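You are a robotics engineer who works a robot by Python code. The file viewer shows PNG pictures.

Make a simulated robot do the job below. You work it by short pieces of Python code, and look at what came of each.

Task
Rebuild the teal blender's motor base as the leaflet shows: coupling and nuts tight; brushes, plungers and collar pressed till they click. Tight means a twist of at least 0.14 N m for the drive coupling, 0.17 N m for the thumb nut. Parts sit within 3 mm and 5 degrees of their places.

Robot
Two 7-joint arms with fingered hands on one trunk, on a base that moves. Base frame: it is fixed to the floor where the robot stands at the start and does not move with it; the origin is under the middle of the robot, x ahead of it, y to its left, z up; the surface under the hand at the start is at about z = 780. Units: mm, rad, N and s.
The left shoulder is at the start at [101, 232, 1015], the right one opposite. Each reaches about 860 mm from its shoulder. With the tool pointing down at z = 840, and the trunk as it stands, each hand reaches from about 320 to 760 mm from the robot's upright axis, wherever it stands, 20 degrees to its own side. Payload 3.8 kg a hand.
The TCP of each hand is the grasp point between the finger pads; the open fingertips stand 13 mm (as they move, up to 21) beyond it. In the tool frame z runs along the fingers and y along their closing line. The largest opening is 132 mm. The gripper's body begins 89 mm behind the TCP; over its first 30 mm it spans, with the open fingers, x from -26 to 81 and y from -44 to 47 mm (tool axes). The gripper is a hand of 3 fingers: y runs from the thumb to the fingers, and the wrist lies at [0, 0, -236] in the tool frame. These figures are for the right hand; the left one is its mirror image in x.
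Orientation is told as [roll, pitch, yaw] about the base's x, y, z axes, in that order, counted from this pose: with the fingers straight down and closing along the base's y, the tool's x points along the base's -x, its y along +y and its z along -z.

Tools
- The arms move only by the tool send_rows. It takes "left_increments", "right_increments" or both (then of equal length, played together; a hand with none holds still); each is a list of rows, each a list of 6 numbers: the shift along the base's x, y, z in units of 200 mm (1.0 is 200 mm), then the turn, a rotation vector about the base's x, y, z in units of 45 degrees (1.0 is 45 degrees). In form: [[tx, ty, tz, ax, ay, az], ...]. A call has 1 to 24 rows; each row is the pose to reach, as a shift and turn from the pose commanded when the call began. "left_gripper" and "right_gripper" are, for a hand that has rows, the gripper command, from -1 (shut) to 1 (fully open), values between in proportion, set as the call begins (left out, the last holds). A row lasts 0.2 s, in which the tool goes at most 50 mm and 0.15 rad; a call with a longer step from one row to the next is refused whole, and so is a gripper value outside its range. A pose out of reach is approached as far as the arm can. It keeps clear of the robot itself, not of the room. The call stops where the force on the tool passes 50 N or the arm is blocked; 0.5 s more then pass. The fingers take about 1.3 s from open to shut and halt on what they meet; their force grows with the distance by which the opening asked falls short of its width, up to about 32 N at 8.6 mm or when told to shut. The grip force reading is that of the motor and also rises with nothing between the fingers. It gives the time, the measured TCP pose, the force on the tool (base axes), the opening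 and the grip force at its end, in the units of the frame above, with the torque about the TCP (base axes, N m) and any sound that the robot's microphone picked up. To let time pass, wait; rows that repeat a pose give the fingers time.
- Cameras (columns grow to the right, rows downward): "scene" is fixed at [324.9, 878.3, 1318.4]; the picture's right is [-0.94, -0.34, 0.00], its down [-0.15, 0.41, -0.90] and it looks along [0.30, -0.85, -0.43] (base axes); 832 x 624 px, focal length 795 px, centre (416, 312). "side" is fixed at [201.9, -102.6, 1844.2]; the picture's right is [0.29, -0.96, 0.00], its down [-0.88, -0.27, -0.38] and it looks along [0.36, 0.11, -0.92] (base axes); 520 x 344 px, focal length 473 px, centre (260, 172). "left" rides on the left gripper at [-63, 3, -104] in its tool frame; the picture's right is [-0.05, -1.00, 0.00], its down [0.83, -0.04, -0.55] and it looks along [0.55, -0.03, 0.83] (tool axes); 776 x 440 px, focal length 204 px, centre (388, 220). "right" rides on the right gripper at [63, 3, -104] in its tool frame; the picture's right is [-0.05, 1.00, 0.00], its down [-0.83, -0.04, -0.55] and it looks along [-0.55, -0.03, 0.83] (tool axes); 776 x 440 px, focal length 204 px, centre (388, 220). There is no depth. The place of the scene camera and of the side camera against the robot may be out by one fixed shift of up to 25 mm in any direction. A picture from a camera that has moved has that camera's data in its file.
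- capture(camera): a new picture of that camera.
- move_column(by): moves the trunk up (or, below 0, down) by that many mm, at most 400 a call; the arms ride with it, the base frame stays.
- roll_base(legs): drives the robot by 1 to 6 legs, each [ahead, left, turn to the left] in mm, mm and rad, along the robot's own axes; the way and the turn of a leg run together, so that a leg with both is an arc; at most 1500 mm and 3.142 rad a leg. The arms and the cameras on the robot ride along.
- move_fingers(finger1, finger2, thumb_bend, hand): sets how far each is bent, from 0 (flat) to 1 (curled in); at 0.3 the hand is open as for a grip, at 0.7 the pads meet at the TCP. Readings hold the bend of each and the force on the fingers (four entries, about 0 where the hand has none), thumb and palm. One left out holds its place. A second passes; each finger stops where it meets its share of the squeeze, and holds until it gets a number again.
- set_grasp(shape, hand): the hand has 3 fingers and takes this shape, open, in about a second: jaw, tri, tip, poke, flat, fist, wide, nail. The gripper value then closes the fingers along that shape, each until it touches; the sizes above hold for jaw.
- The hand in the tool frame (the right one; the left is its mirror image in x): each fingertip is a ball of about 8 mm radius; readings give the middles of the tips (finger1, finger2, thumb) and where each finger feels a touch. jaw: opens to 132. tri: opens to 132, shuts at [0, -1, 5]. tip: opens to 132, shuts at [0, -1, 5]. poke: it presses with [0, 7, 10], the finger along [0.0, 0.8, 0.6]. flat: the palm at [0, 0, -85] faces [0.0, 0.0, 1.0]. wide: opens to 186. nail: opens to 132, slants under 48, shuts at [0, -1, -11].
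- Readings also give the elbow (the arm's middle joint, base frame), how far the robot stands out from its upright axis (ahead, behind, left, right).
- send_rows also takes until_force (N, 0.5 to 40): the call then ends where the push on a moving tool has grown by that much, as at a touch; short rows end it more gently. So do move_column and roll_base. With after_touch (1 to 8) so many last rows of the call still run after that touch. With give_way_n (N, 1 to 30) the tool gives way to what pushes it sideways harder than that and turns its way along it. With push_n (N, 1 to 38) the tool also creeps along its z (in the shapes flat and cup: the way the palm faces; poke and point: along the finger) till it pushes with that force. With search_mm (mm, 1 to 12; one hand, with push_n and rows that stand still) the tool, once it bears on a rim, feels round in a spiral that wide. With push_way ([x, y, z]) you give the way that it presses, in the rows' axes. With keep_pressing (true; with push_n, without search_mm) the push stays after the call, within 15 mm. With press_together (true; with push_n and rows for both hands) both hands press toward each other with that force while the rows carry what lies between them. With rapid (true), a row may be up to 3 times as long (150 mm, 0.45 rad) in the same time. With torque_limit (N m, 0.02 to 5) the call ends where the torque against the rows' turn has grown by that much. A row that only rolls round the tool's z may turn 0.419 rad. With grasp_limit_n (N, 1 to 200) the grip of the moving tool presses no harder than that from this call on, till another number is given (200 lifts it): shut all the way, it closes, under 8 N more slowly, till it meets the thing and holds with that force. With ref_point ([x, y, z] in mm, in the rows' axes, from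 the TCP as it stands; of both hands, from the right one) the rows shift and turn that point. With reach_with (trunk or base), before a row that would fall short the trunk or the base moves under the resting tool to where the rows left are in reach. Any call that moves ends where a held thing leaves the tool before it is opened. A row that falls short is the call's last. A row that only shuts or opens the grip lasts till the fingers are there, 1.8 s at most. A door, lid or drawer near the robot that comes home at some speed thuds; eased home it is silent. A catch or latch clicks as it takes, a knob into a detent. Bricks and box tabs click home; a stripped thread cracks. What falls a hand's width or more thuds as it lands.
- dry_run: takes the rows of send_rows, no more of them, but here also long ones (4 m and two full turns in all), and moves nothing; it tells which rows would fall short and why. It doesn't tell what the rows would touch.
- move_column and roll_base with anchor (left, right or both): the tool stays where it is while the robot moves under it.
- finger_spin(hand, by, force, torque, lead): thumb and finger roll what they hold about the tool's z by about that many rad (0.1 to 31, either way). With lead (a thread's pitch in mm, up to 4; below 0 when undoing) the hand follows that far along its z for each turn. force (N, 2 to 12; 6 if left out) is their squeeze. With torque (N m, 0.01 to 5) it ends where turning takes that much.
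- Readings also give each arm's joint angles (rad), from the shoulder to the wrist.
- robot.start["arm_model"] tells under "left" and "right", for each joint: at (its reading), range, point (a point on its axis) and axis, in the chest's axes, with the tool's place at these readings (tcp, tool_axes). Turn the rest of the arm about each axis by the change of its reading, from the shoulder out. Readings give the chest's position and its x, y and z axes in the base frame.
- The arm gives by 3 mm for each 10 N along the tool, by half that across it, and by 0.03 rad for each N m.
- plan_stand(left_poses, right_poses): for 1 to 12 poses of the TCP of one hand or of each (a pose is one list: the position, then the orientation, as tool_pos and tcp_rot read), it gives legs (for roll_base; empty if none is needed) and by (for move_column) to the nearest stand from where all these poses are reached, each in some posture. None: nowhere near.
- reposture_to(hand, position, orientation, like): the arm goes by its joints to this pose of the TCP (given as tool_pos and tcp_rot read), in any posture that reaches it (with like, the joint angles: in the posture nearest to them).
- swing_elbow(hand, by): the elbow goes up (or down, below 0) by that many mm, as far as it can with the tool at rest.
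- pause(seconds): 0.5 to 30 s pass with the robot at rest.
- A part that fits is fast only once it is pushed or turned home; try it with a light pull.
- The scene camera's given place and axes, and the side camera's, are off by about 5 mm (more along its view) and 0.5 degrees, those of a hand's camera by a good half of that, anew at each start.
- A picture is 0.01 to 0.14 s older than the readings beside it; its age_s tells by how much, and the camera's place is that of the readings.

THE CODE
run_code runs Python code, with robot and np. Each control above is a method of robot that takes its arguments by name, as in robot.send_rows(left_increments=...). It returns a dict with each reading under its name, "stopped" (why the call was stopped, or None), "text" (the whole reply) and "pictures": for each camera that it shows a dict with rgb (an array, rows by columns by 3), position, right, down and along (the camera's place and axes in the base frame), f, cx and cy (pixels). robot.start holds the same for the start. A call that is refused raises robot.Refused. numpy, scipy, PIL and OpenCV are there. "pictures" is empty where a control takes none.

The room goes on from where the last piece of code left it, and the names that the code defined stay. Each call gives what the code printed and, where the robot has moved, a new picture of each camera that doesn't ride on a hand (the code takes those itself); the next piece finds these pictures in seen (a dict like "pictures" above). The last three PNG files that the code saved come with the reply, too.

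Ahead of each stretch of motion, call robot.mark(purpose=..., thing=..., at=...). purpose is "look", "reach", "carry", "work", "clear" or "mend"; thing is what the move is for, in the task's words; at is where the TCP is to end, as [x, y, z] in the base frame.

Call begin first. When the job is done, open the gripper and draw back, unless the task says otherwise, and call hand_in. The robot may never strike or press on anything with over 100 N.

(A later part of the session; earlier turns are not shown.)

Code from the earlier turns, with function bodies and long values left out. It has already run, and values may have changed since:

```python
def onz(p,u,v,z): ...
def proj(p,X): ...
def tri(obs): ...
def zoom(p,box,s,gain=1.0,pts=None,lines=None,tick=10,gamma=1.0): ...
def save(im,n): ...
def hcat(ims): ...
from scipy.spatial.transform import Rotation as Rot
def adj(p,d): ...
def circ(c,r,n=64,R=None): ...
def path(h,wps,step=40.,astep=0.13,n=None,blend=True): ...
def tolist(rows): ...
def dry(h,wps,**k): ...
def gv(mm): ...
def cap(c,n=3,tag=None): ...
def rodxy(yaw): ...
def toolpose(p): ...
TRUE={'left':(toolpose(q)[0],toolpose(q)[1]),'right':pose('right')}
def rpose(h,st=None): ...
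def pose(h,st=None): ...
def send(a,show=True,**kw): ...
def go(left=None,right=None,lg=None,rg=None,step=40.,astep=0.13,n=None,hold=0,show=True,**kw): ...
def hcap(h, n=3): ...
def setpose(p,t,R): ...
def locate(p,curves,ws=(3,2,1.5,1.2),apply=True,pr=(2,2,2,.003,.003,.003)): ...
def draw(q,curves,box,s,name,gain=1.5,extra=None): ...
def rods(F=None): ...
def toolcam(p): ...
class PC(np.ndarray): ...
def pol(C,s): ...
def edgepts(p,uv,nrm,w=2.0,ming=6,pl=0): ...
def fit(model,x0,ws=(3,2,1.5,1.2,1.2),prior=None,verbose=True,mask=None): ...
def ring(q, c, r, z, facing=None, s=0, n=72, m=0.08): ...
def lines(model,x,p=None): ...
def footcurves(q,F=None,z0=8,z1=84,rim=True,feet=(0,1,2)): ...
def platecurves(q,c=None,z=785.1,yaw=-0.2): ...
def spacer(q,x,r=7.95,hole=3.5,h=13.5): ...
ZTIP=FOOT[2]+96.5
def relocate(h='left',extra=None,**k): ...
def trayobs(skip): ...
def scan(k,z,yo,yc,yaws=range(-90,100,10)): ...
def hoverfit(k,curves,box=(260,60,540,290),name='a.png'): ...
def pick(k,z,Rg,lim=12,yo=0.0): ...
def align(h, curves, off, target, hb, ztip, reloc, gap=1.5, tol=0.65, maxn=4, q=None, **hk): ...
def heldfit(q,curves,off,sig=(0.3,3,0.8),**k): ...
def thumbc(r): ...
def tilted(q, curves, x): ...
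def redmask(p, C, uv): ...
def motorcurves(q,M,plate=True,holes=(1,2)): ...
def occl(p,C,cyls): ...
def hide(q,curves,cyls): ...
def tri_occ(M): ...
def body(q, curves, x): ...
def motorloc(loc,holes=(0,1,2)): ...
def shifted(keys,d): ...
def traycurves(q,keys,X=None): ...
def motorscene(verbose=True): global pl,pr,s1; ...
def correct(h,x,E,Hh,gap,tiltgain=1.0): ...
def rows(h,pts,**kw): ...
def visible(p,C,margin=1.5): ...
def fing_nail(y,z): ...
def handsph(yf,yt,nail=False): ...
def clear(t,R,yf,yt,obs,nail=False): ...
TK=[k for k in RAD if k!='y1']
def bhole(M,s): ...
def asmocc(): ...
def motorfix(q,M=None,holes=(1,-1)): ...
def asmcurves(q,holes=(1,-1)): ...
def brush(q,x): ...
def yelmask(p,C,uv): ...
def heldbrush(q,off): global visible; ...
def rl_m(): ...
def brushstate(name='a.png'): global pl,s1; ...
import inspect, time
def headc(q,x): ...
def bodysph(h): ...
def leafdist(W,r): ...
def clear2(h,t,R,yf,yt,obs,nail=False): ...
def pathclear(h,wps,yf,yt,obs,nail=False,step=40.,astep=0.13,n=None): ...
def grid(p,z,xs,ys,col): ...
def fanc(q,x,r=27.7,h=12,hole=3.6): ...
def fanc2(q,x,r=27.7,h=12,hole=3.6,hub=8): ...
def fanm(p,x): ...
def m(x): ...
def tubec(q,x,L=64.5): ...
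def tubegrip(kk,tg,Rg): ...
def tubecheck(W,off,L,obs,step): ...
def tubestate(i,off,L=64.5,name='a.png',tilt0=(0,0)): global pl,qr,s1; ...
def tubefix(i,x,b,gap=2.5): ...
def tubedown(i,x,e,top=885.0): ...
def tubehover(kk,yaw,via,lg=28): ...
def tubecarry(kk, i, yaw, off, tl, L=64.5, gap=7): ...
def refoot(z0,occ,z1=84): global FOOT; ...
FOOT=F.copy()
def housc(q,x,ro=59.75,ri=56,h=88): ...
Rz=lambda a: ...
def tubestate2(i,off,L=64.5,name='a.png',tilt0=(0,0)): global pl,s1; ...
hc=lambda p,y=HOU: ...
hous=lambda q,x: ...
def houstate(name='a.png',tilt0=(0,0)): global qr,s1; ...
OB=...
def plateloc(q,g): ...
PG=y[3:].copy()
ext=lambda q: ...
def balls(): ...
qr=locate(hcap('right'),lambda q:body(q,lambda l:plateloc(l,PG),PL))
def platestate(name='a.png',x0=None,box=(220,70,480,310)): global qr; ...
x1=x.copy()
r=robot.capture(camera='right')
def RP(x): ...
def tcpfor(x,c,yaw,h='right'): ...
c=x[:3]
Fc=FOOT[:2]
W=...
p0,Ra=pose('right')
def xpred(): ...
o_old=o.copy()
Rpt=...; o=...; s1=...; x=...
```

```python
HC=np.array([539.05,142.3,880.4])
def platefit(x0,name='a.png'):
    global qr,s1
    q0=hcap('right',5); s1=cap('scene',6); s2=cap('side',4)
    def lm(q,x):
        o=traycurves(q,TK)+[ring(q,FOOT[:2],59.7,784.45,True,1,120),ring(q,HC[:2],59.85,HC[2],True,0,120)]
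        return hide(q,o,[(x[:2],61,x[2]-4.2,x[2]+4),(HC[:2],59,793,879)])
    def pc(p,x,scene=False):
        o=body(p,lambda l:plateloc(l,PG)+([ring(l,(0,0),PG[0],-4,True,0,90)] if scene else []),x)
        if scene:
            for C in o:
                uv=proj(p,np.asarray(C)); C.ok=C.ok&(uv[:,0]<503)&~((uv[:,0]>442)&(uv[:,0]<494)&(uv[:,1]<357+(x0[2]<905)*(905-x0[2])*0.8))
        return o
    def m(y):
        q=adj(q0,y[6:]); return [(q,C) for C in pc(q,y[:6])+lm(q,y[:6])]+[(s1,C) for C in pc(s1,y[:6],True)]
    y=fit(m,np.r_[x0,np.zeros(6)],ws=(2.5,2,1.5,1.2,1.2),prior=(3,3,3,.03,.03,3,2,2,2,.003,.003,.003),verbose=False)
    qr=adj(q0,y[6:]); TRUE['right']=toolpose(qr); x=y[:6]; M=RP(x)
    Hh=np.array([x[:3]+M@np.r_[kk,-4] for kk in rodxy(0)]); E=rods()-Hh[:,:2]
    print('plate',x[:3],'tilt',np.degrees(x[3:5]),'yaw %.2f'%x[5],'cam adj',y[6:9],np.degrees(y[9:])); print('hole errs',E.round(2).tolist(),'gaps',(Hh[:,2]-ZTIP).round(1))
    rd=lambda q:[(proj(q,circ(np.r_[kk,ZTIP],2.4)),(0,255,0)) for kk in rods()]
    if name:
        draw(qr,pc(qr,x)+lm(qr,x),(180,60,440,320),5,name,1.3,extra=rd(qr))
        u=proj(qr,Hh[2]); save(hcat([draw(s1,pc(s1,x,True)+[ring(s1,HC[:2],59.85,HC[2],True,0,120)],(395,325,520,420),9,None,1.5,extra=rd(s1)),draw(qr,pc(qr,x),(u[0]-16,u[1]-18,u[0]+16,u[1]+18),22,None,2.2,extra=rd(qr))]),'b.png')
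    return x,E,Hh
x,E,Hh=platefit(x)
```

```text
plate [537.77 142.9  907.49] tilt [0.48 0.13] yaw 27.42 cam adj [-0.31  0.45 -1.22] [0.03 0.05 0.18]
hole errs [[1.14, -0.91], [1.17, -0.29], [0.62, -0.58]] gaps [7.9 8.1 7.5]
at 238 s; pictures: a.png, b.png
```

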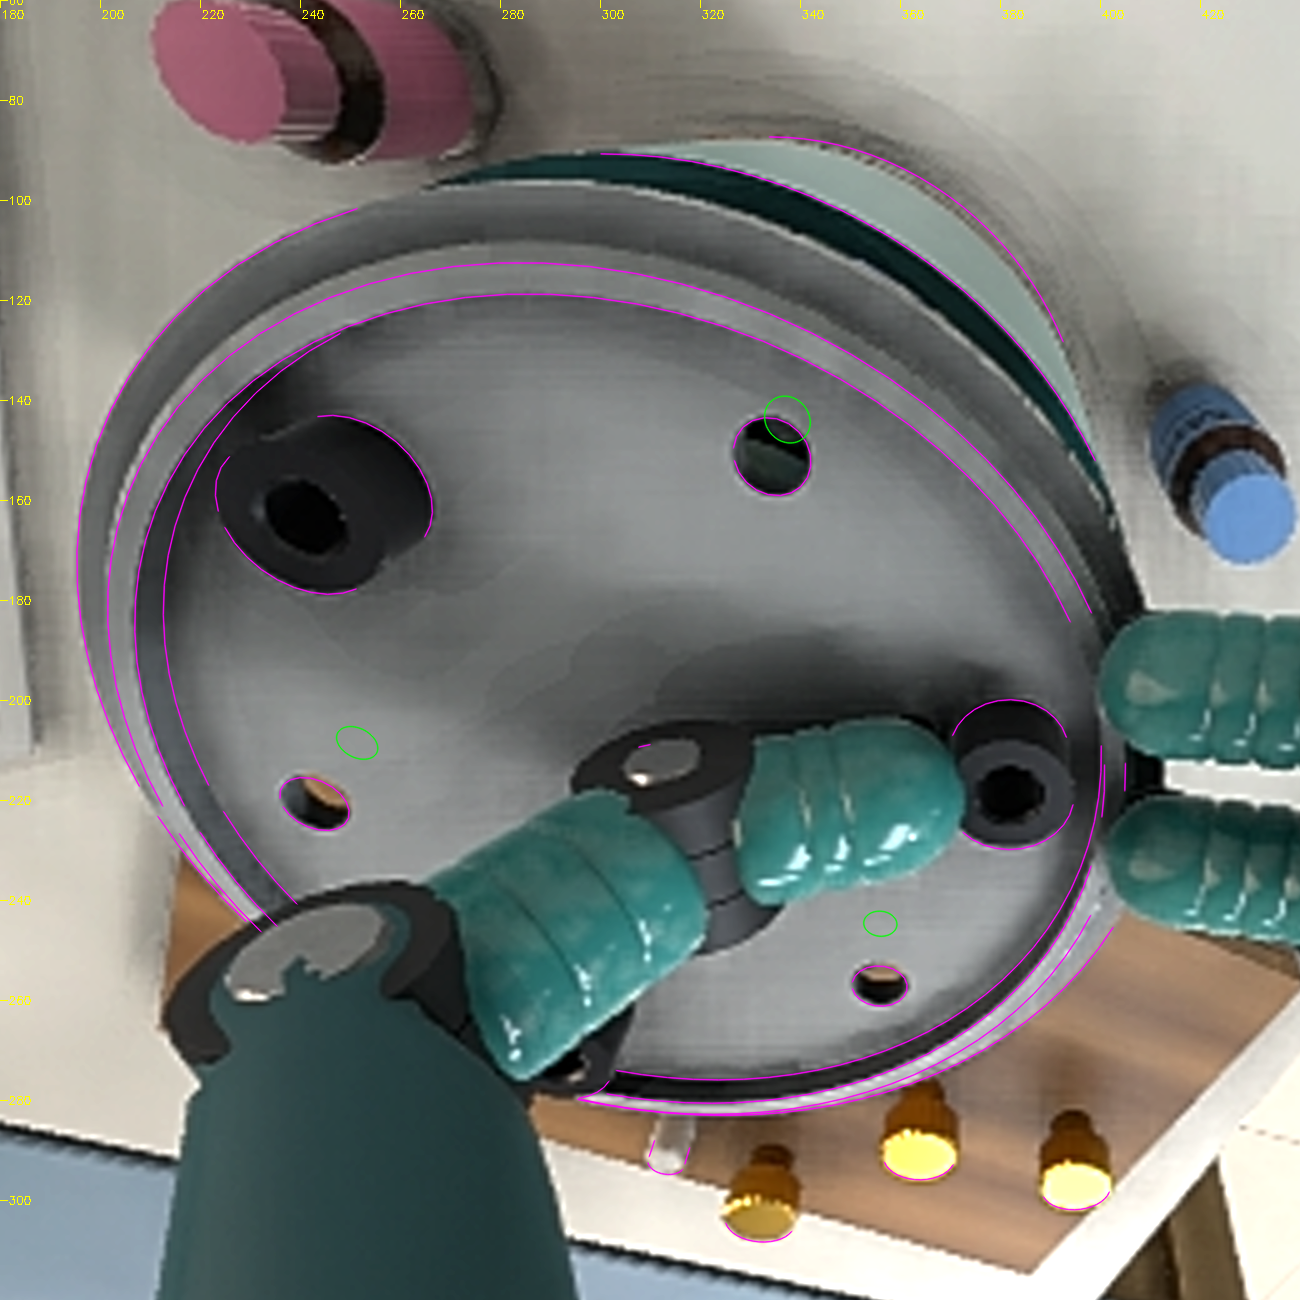

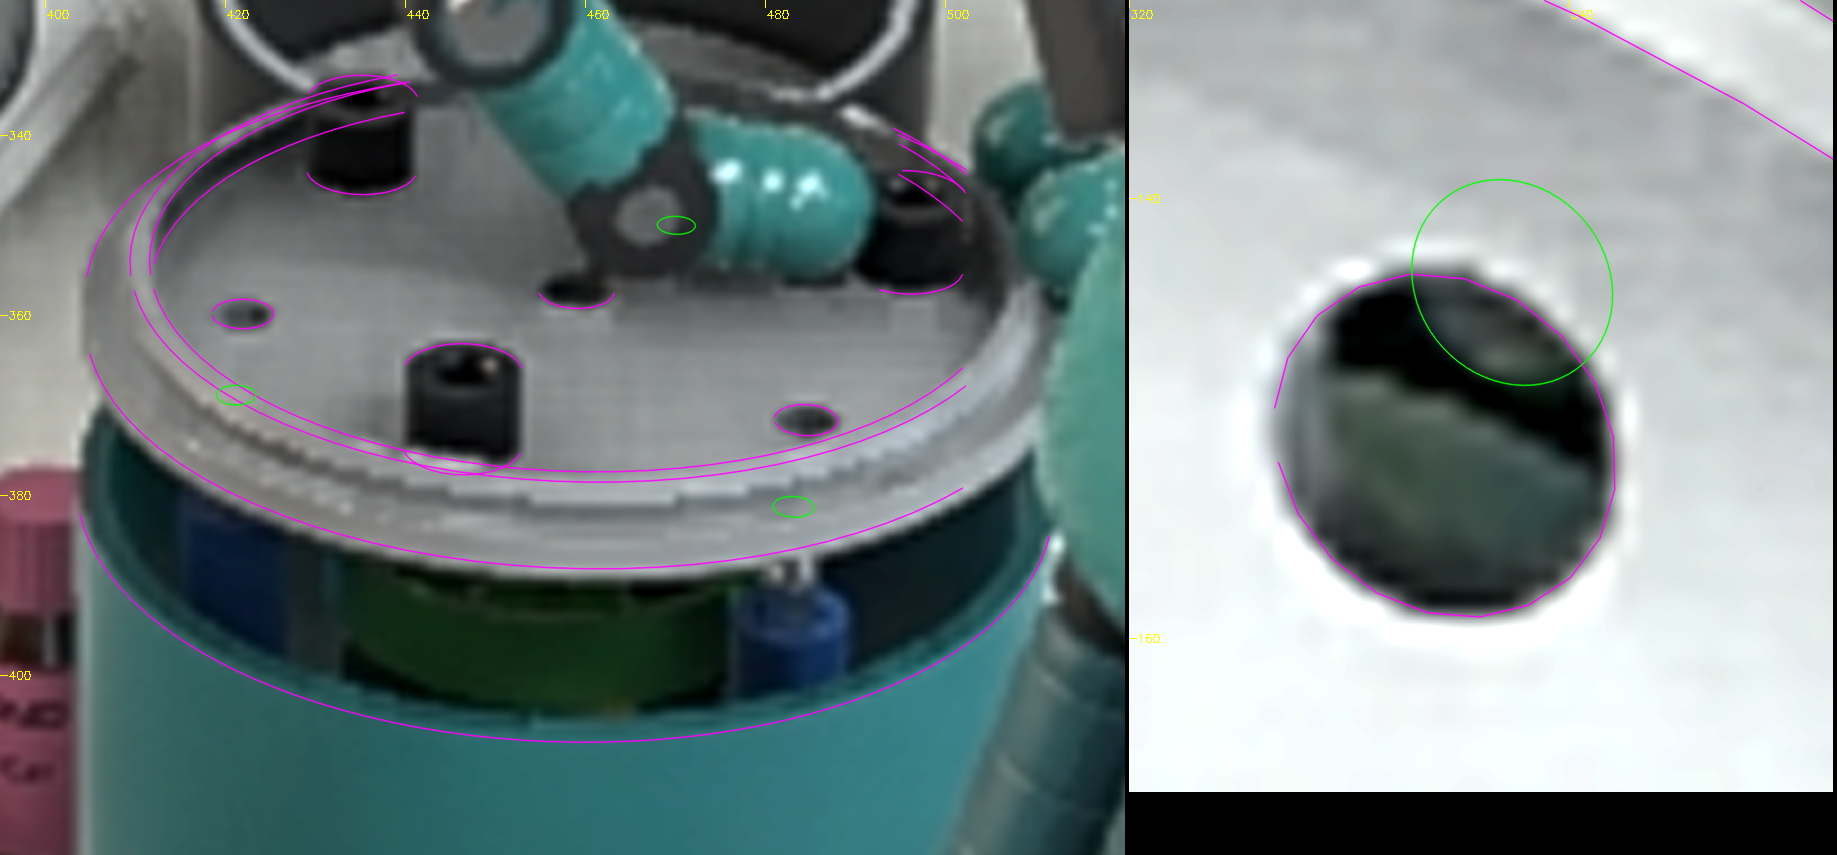

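```python
tt,Rd=tcpfor(x,np.r_[Fc,ZTIP+4+3.2],FOOT[3]); t,R=TRUE['right']; o=R.T@(x[:3]-t); Rpt=R.T@RP(x)
go(right=[(tt,Rd)],n=3,hold=1)
x,E,Hh=platefit(xpred())
```

```text
t 238.4 stopped: None
   right_touch [[6.7, 9.3, -3.2], [-7.4, 9.8, -2.6], [-1.7, -10.0, -12.9]]
   right joints allow a turn about the tool's z of [5.411, -0.873]
   right [499.8, 120.7, 901.0] [  2.18   0.11 116.71] F [0.0, 0.3, -0.6] M [-0.03, 0.03, 0.01] gap 14.5 gf 4.8 ff [2.0, 2.6, 0.1, 0.0, 4.5, 0.1]
   est right [500.22 121.69 899.93] [  2.24   0.23 116.72]
plate [538.72 141.41 903.11] tilt [-0.03  0.05] yaw 26.90 cam adj [-0.07 -0.65  0.14] [-0.03  0.06 -0.05]
hole errs [[0.02, 0.94], [0.02, 0.92], [0.04, 0.93]] gaps [3.4 3.5 3.5]
at 238 s; pictures: scene, side, a.png, b.png
```

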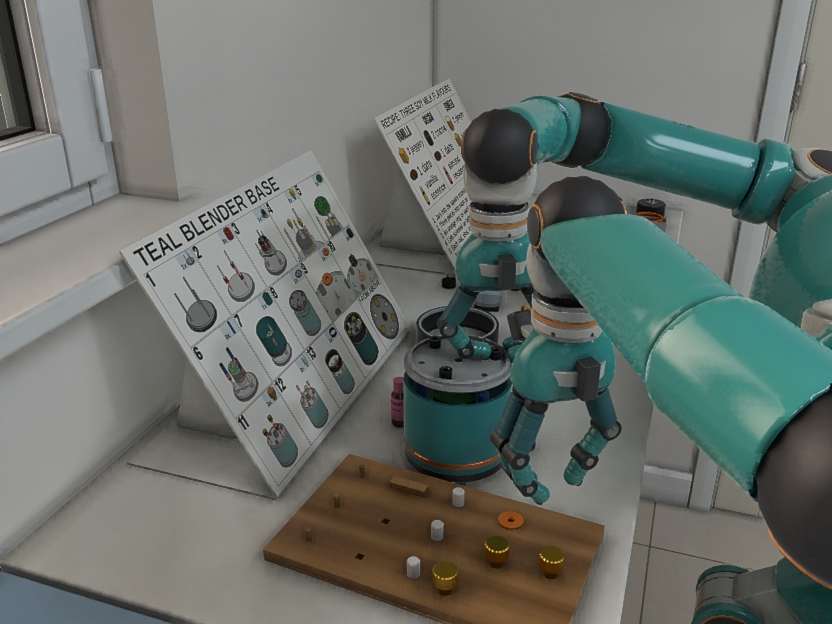

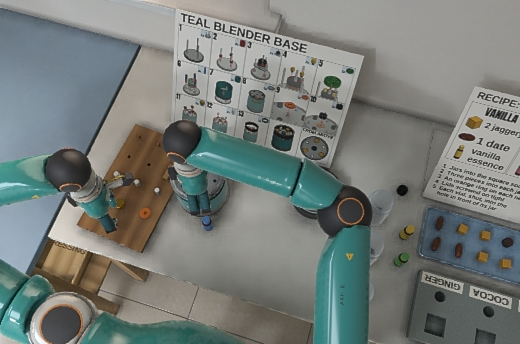

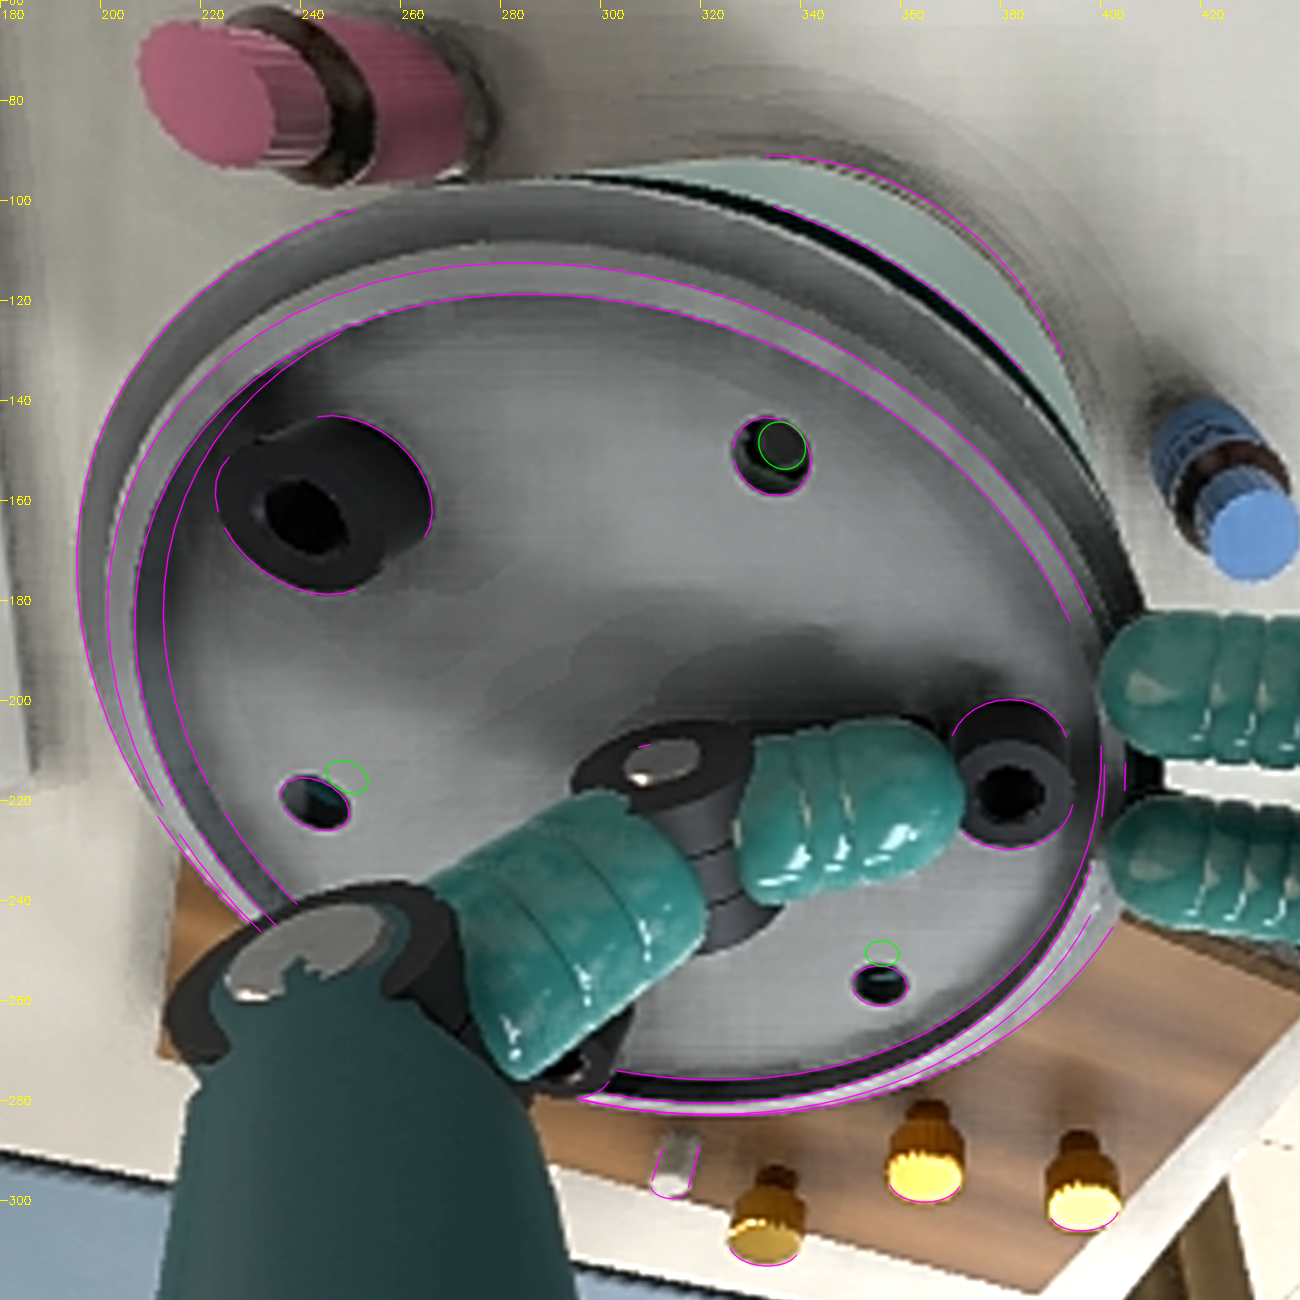

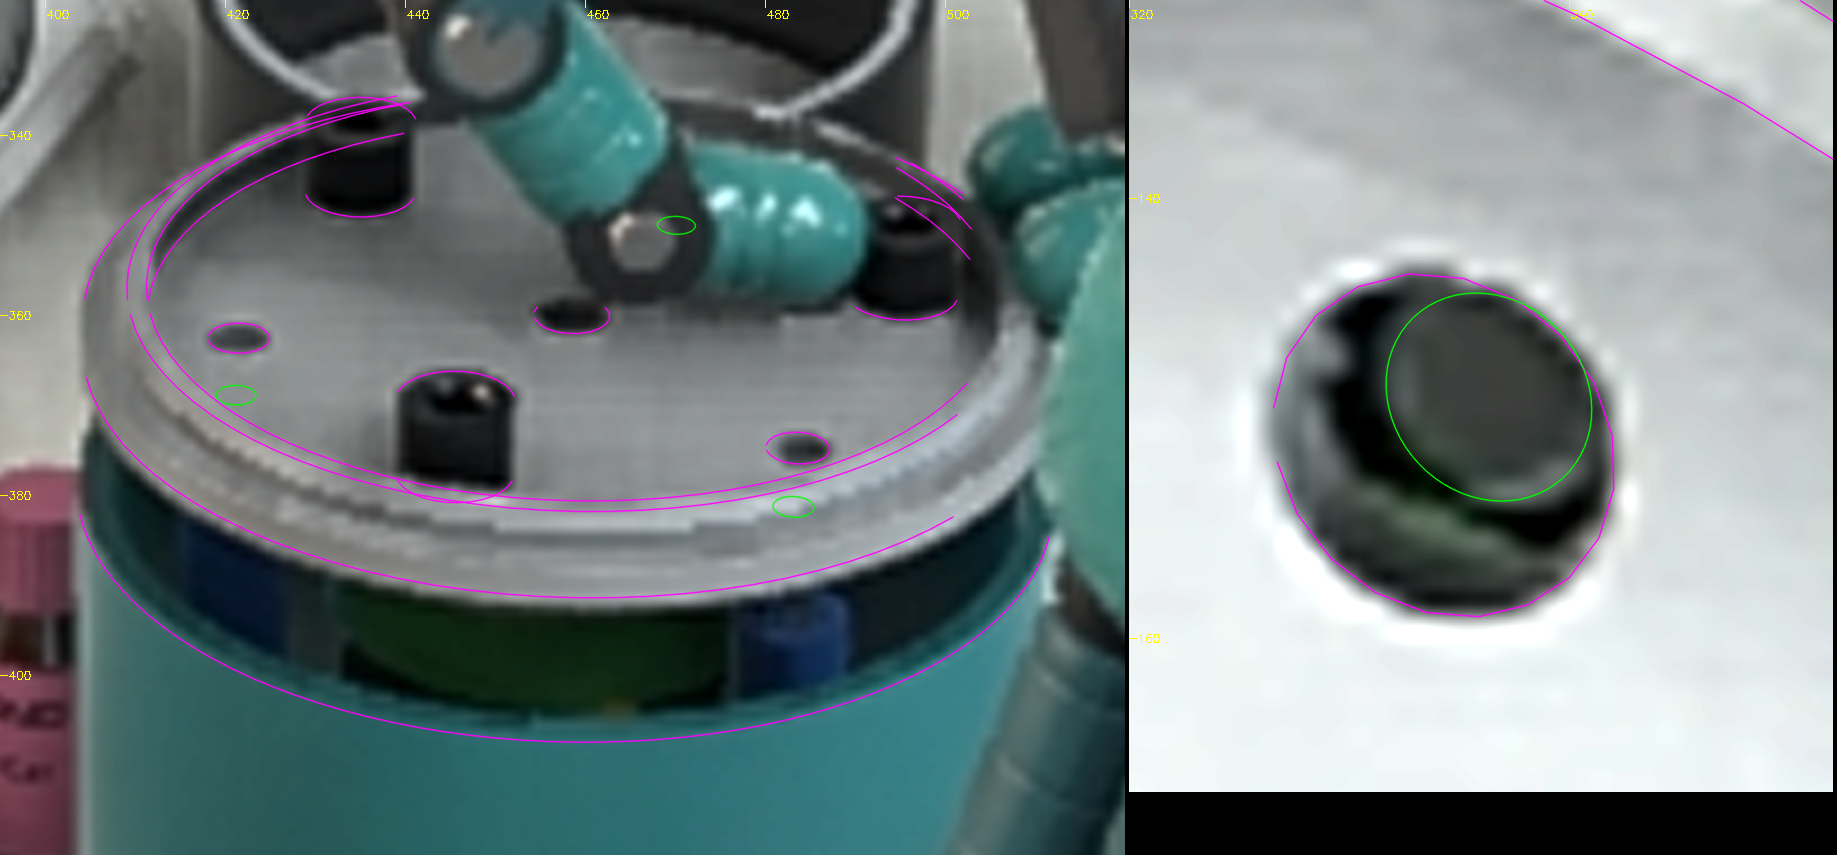

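```python
t,R=TRUE['right']; o=R.T@(x[:3]-t); Rpt=R.T@RP(x)
r=rows('right',[[0,0.85,-0.7],[0,0.85,-1.6]])
x,E,Hh=platefit(xpred())
e=E.mean(0)+[0.1,-0.15]
if np.abs(E).max()<0.9:
    t,R=TRUE['right']; o=R.T@(x[:3]-t); Rpt=R.T@RP(x); D=x[2]-892.0
    r=rows('right',[[e[0],e[1],-z] for z in (0.7,1.8,3,4.5,6.5,D)],until_force=1.8)
    x,E,Hh=platefit(xpred())
```

```text
t 239.2 stopped: None
   right_touch [[6.3, 10.1, -2.9], [-7.3, 9.8, -2.3], [-1.0, -10.2, -12.3]]
   right joints allow a turn about the tool's z of [5.411, -0.873]
   right [500.3, 121.3, 899.4] [  2.18   0.11 116.71] F [0.0, -0.1, -0.7] M [0.01, 0.05, 0.03] gap 14.5 gf 4.9 ff [2.0, 2.6, 0.1, 0.1, 4.5, 0.0]
   est right [500.1  121.87 898.48] [  2.31   0.23 116.67]
plate [538.56 141.96 901.17] tilt [-0.03  0.03] yaw 26.88 cam adj [-0.2  -0.32 -0.38] [ 0.02 -0.02 -0.02]
hole errs [[0.17, 0.4], [0.17, 0.35], [0.21, 0.37]] gaps [1.5 1.5 1.5]
t 241.2 stopped: stopped in row 6 (right hand): the force on the tool changed by as much as was asked; the commanded pose now lies on the row's line, as far along as the tool got
   right_touch [[6.8, 9.7, -2.6], [-6.5, 10.9, -3.2], [-1.1, -10.4, -12.3]]
   right joints allow a turn about the tool's z of [5.411, -0.873]
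   stopped in row 6 (right hand) the force on the tool changed by as much as was asked; the commanded pose now lies on the row's line, as far along as the tool got
   right [500.8, 120.8, 891.5] [  2.18   0.11 116.71] F [0.4, -1.1, -0.9] M [-0.05, 0.02, 0.0] gap 14.5 gf 5.0 ff [1.9, 2.7, 0.1, 0.0, 5.3, 0.1]
   est right [500.8 120.8 891.5] [  2.29   0.22 116.65]
plate [539.31 142.27 893.33] tilt [ 0.13 -0.3 ] yaw 26.98 cam adj [-0.19  0.91 -1.63] [ 0.1  -0.13  0.07]
hole errs [[-0.57, 0.02], [-0.57, 0.09], [-0.64, 0.06]] gaps [-6.1 -6.5 -6.4]
at 241 s; pictures: scene, side, a.png, b.png
```

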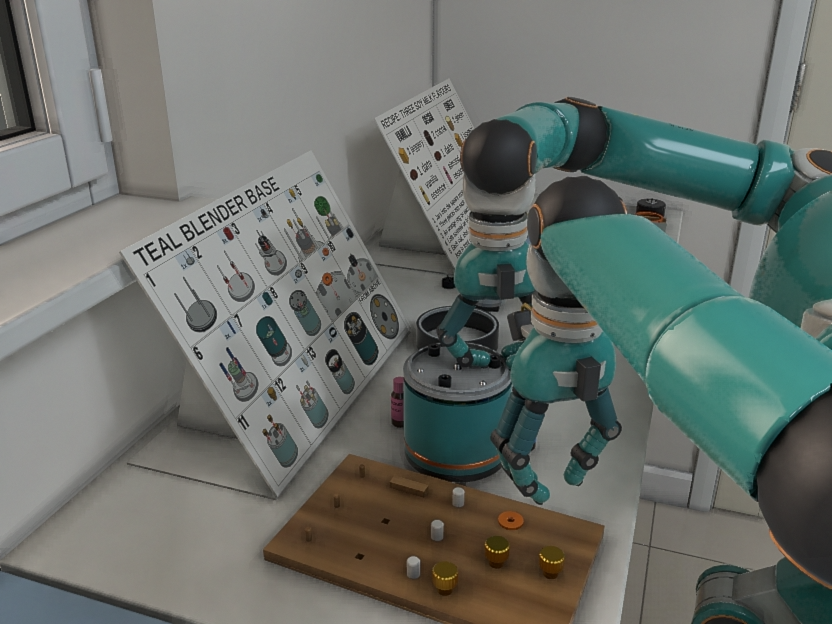

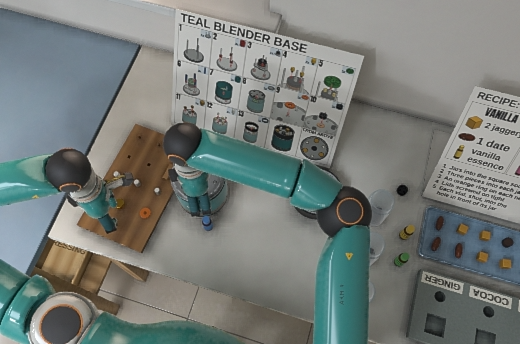

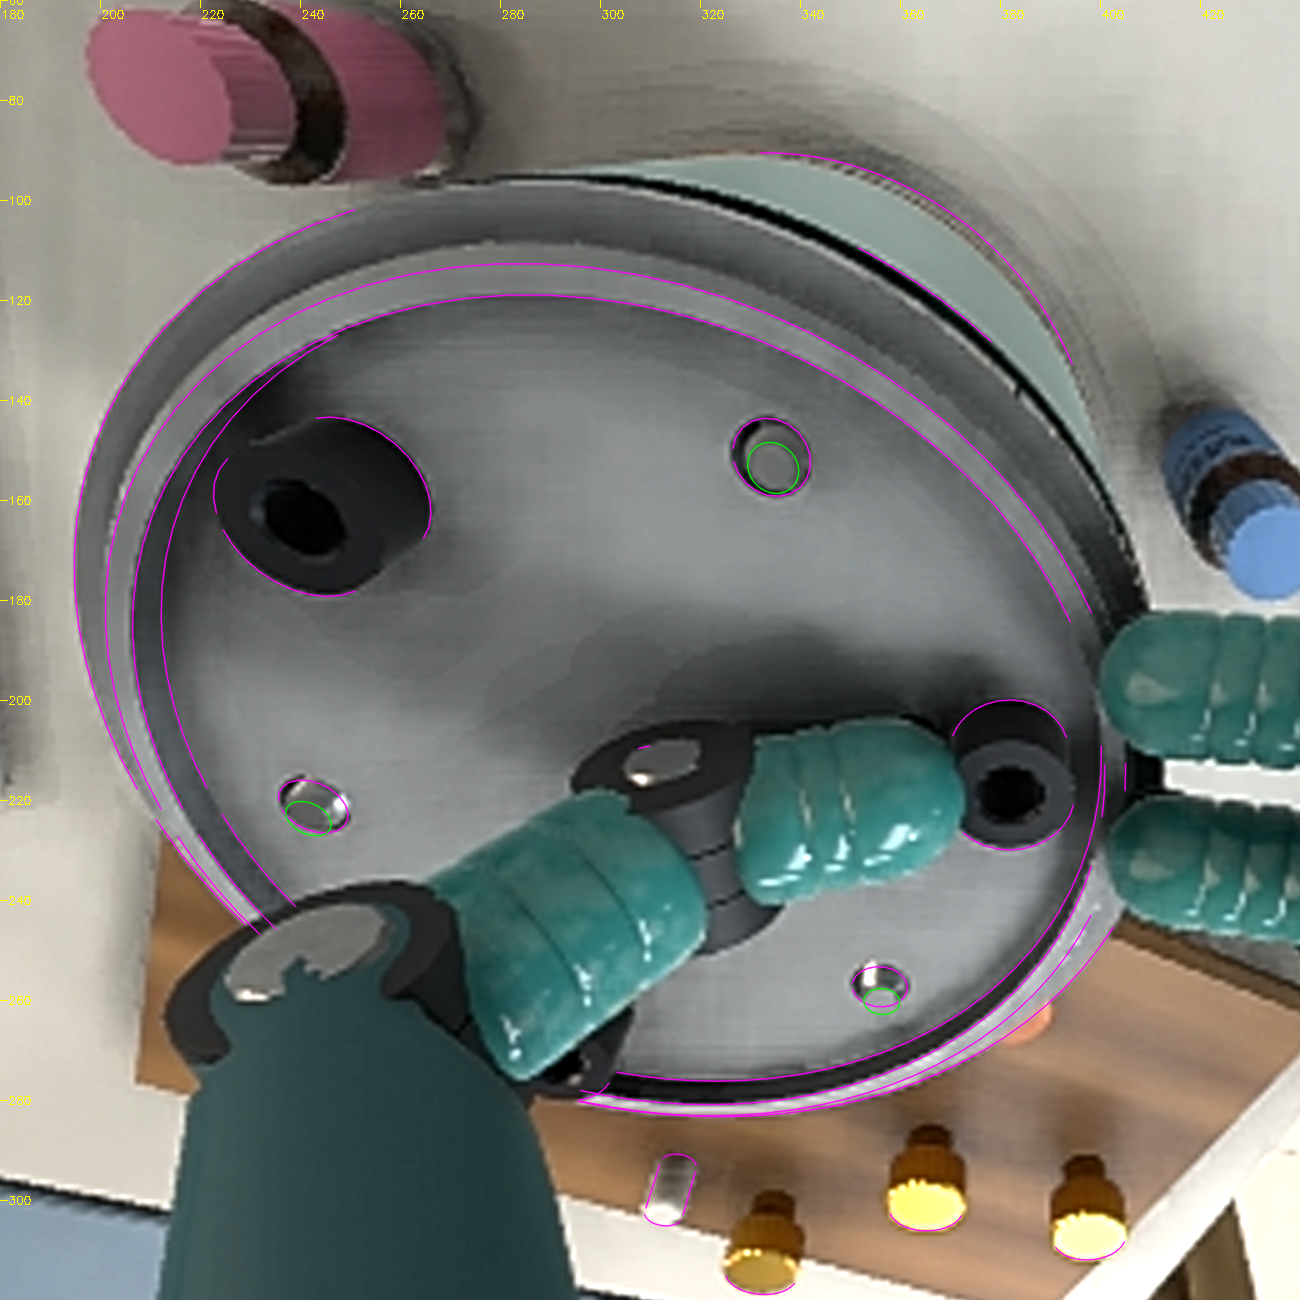

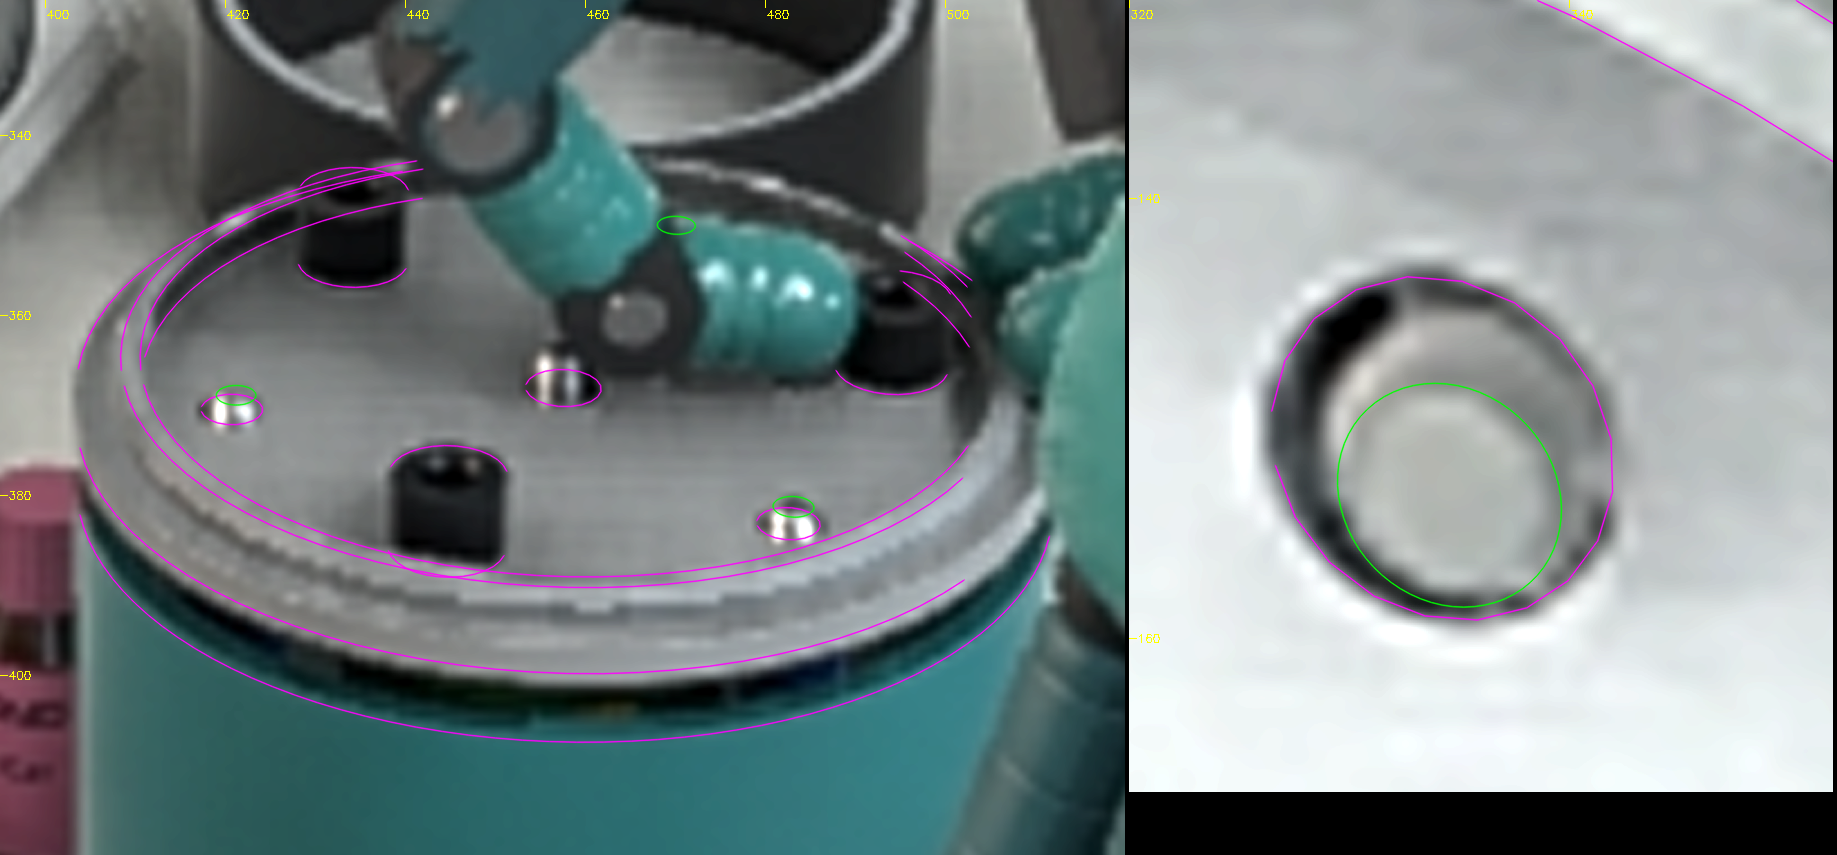

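```python
s1=cap('scene',8); s2=cap('side',8)
print(tri([(s1,449,280),(s2,402,189)]))
save(hcat([zoom(s1,(430,265,470,300),20,2.2),zoom(s2,(360,150,460,270),7,1.3)]),'a.png')
print('yellow bottle',onz(s2,410,229,841),'green',onz(s2,404,257,841),'recipe leaflet corner',onz(s2,424,195,781),onz(s1,457,273,781),'blue tray',onz(s2,426,208,800))
print(tri([(s1,376,118),(s2,478,86)]))
```

```text
(array([ 688.29, -315.37,  792.77]), [array([-0.2, -0. ]), array([-0. ,  0.2])])
yellow bottle [ 577.81 -340.16  841.  ] green [ 511.44 -338.76  841.  ] recipe leaflet corner [ 694.34 -371.9   781.  ] [ 691.67 -376.25  781.  ] blue tray [ 654.69 -377.05  800.  ]
(array([ 838.74, -370.94, 1045.95]), [array([-0.8, -0.5]), array([-0.1,  0.9])])
at 241 s; pictures: a.png
```

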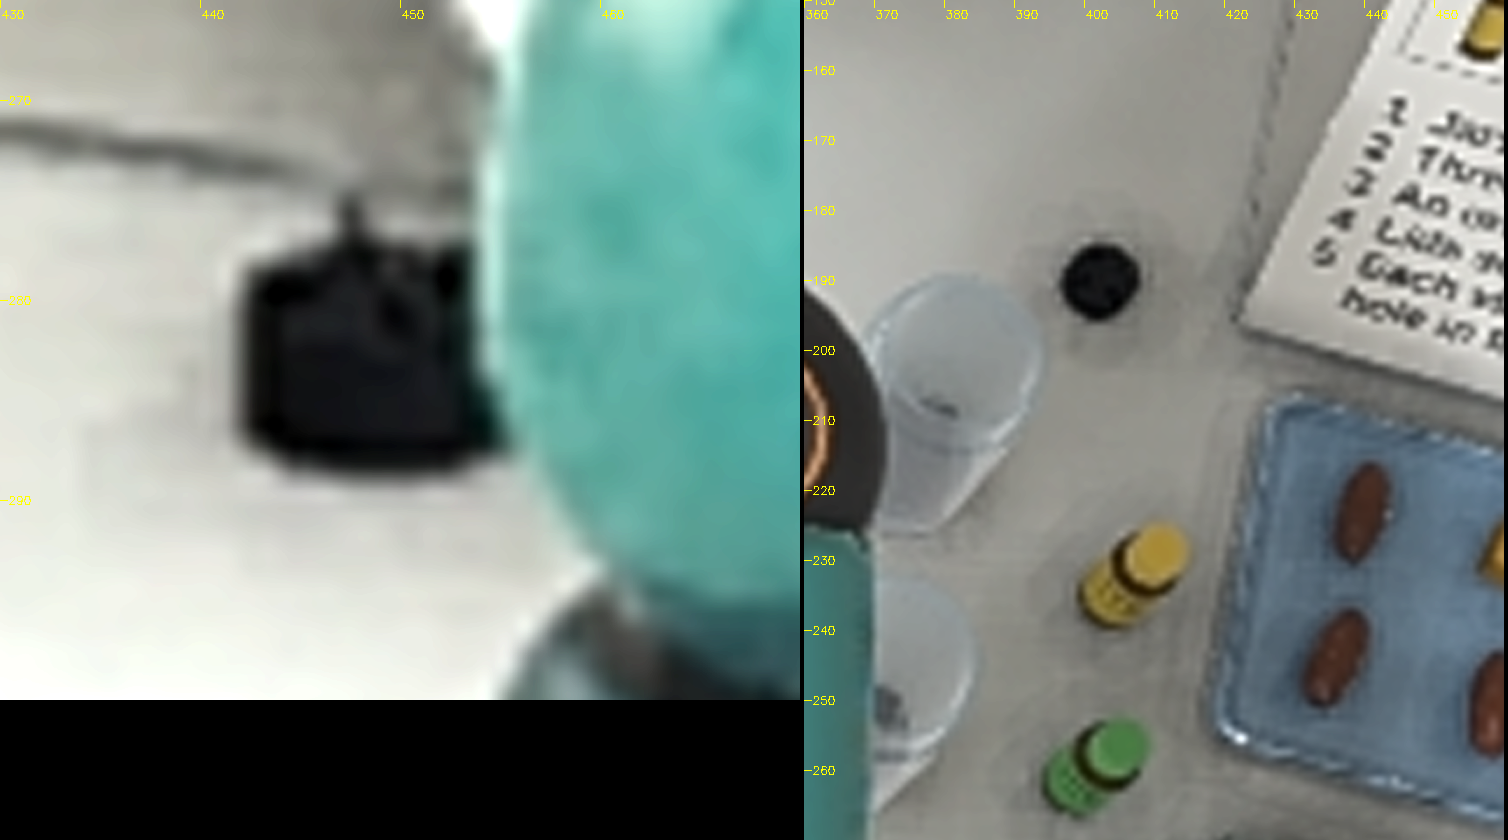

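```python
t,R=TRUE['right']
robot.mark(purpose='clear',thing='top plate',at=[float(t[0]),float(t[1]),925.0])
r=send({'right_increments':tolist([list(np.array(p)/200)+[0,0,0] for p in [[0,0,0],[0,0,0.5],[0,0,2],[0,0,12],[0,-4,32]]]),'right_gripper':gv(22)})
x,E,Hh=platefit(np.r_[Fc,885.3,0,0,FOOT[3]])
```

```text
t 243.3 stopped: None
   right joints allow a turn about the tool's z of [5.411, -0.873]
   right [499.1, 118.4, 923.8] [  2.18   0.06 116.71] F [0.8, 0.1, -1.0] M [-0.02, 0.01, 0.01] gap 22.0 gf 0.2 ff [0.0, 0.0, 0.0, 0.0, 0.1, 0.1]
   est right [500.71 117.89 922.  ] [  2.13   0.18 116.71]
plate [537.7  142.9  886.89] tilt [-0.51 -0.26] yaw 26.73 cam adj [-0.99  1.58  0.99] [-0.16 -0.12  0.02]
hole errs [[0.97, -0.41], [0.95, -0.64], [1.17, -0.54]] gaps [-12.8 -13.1 -12.4]
at 243 s; pictures: scene, side, a.png, b.png
```

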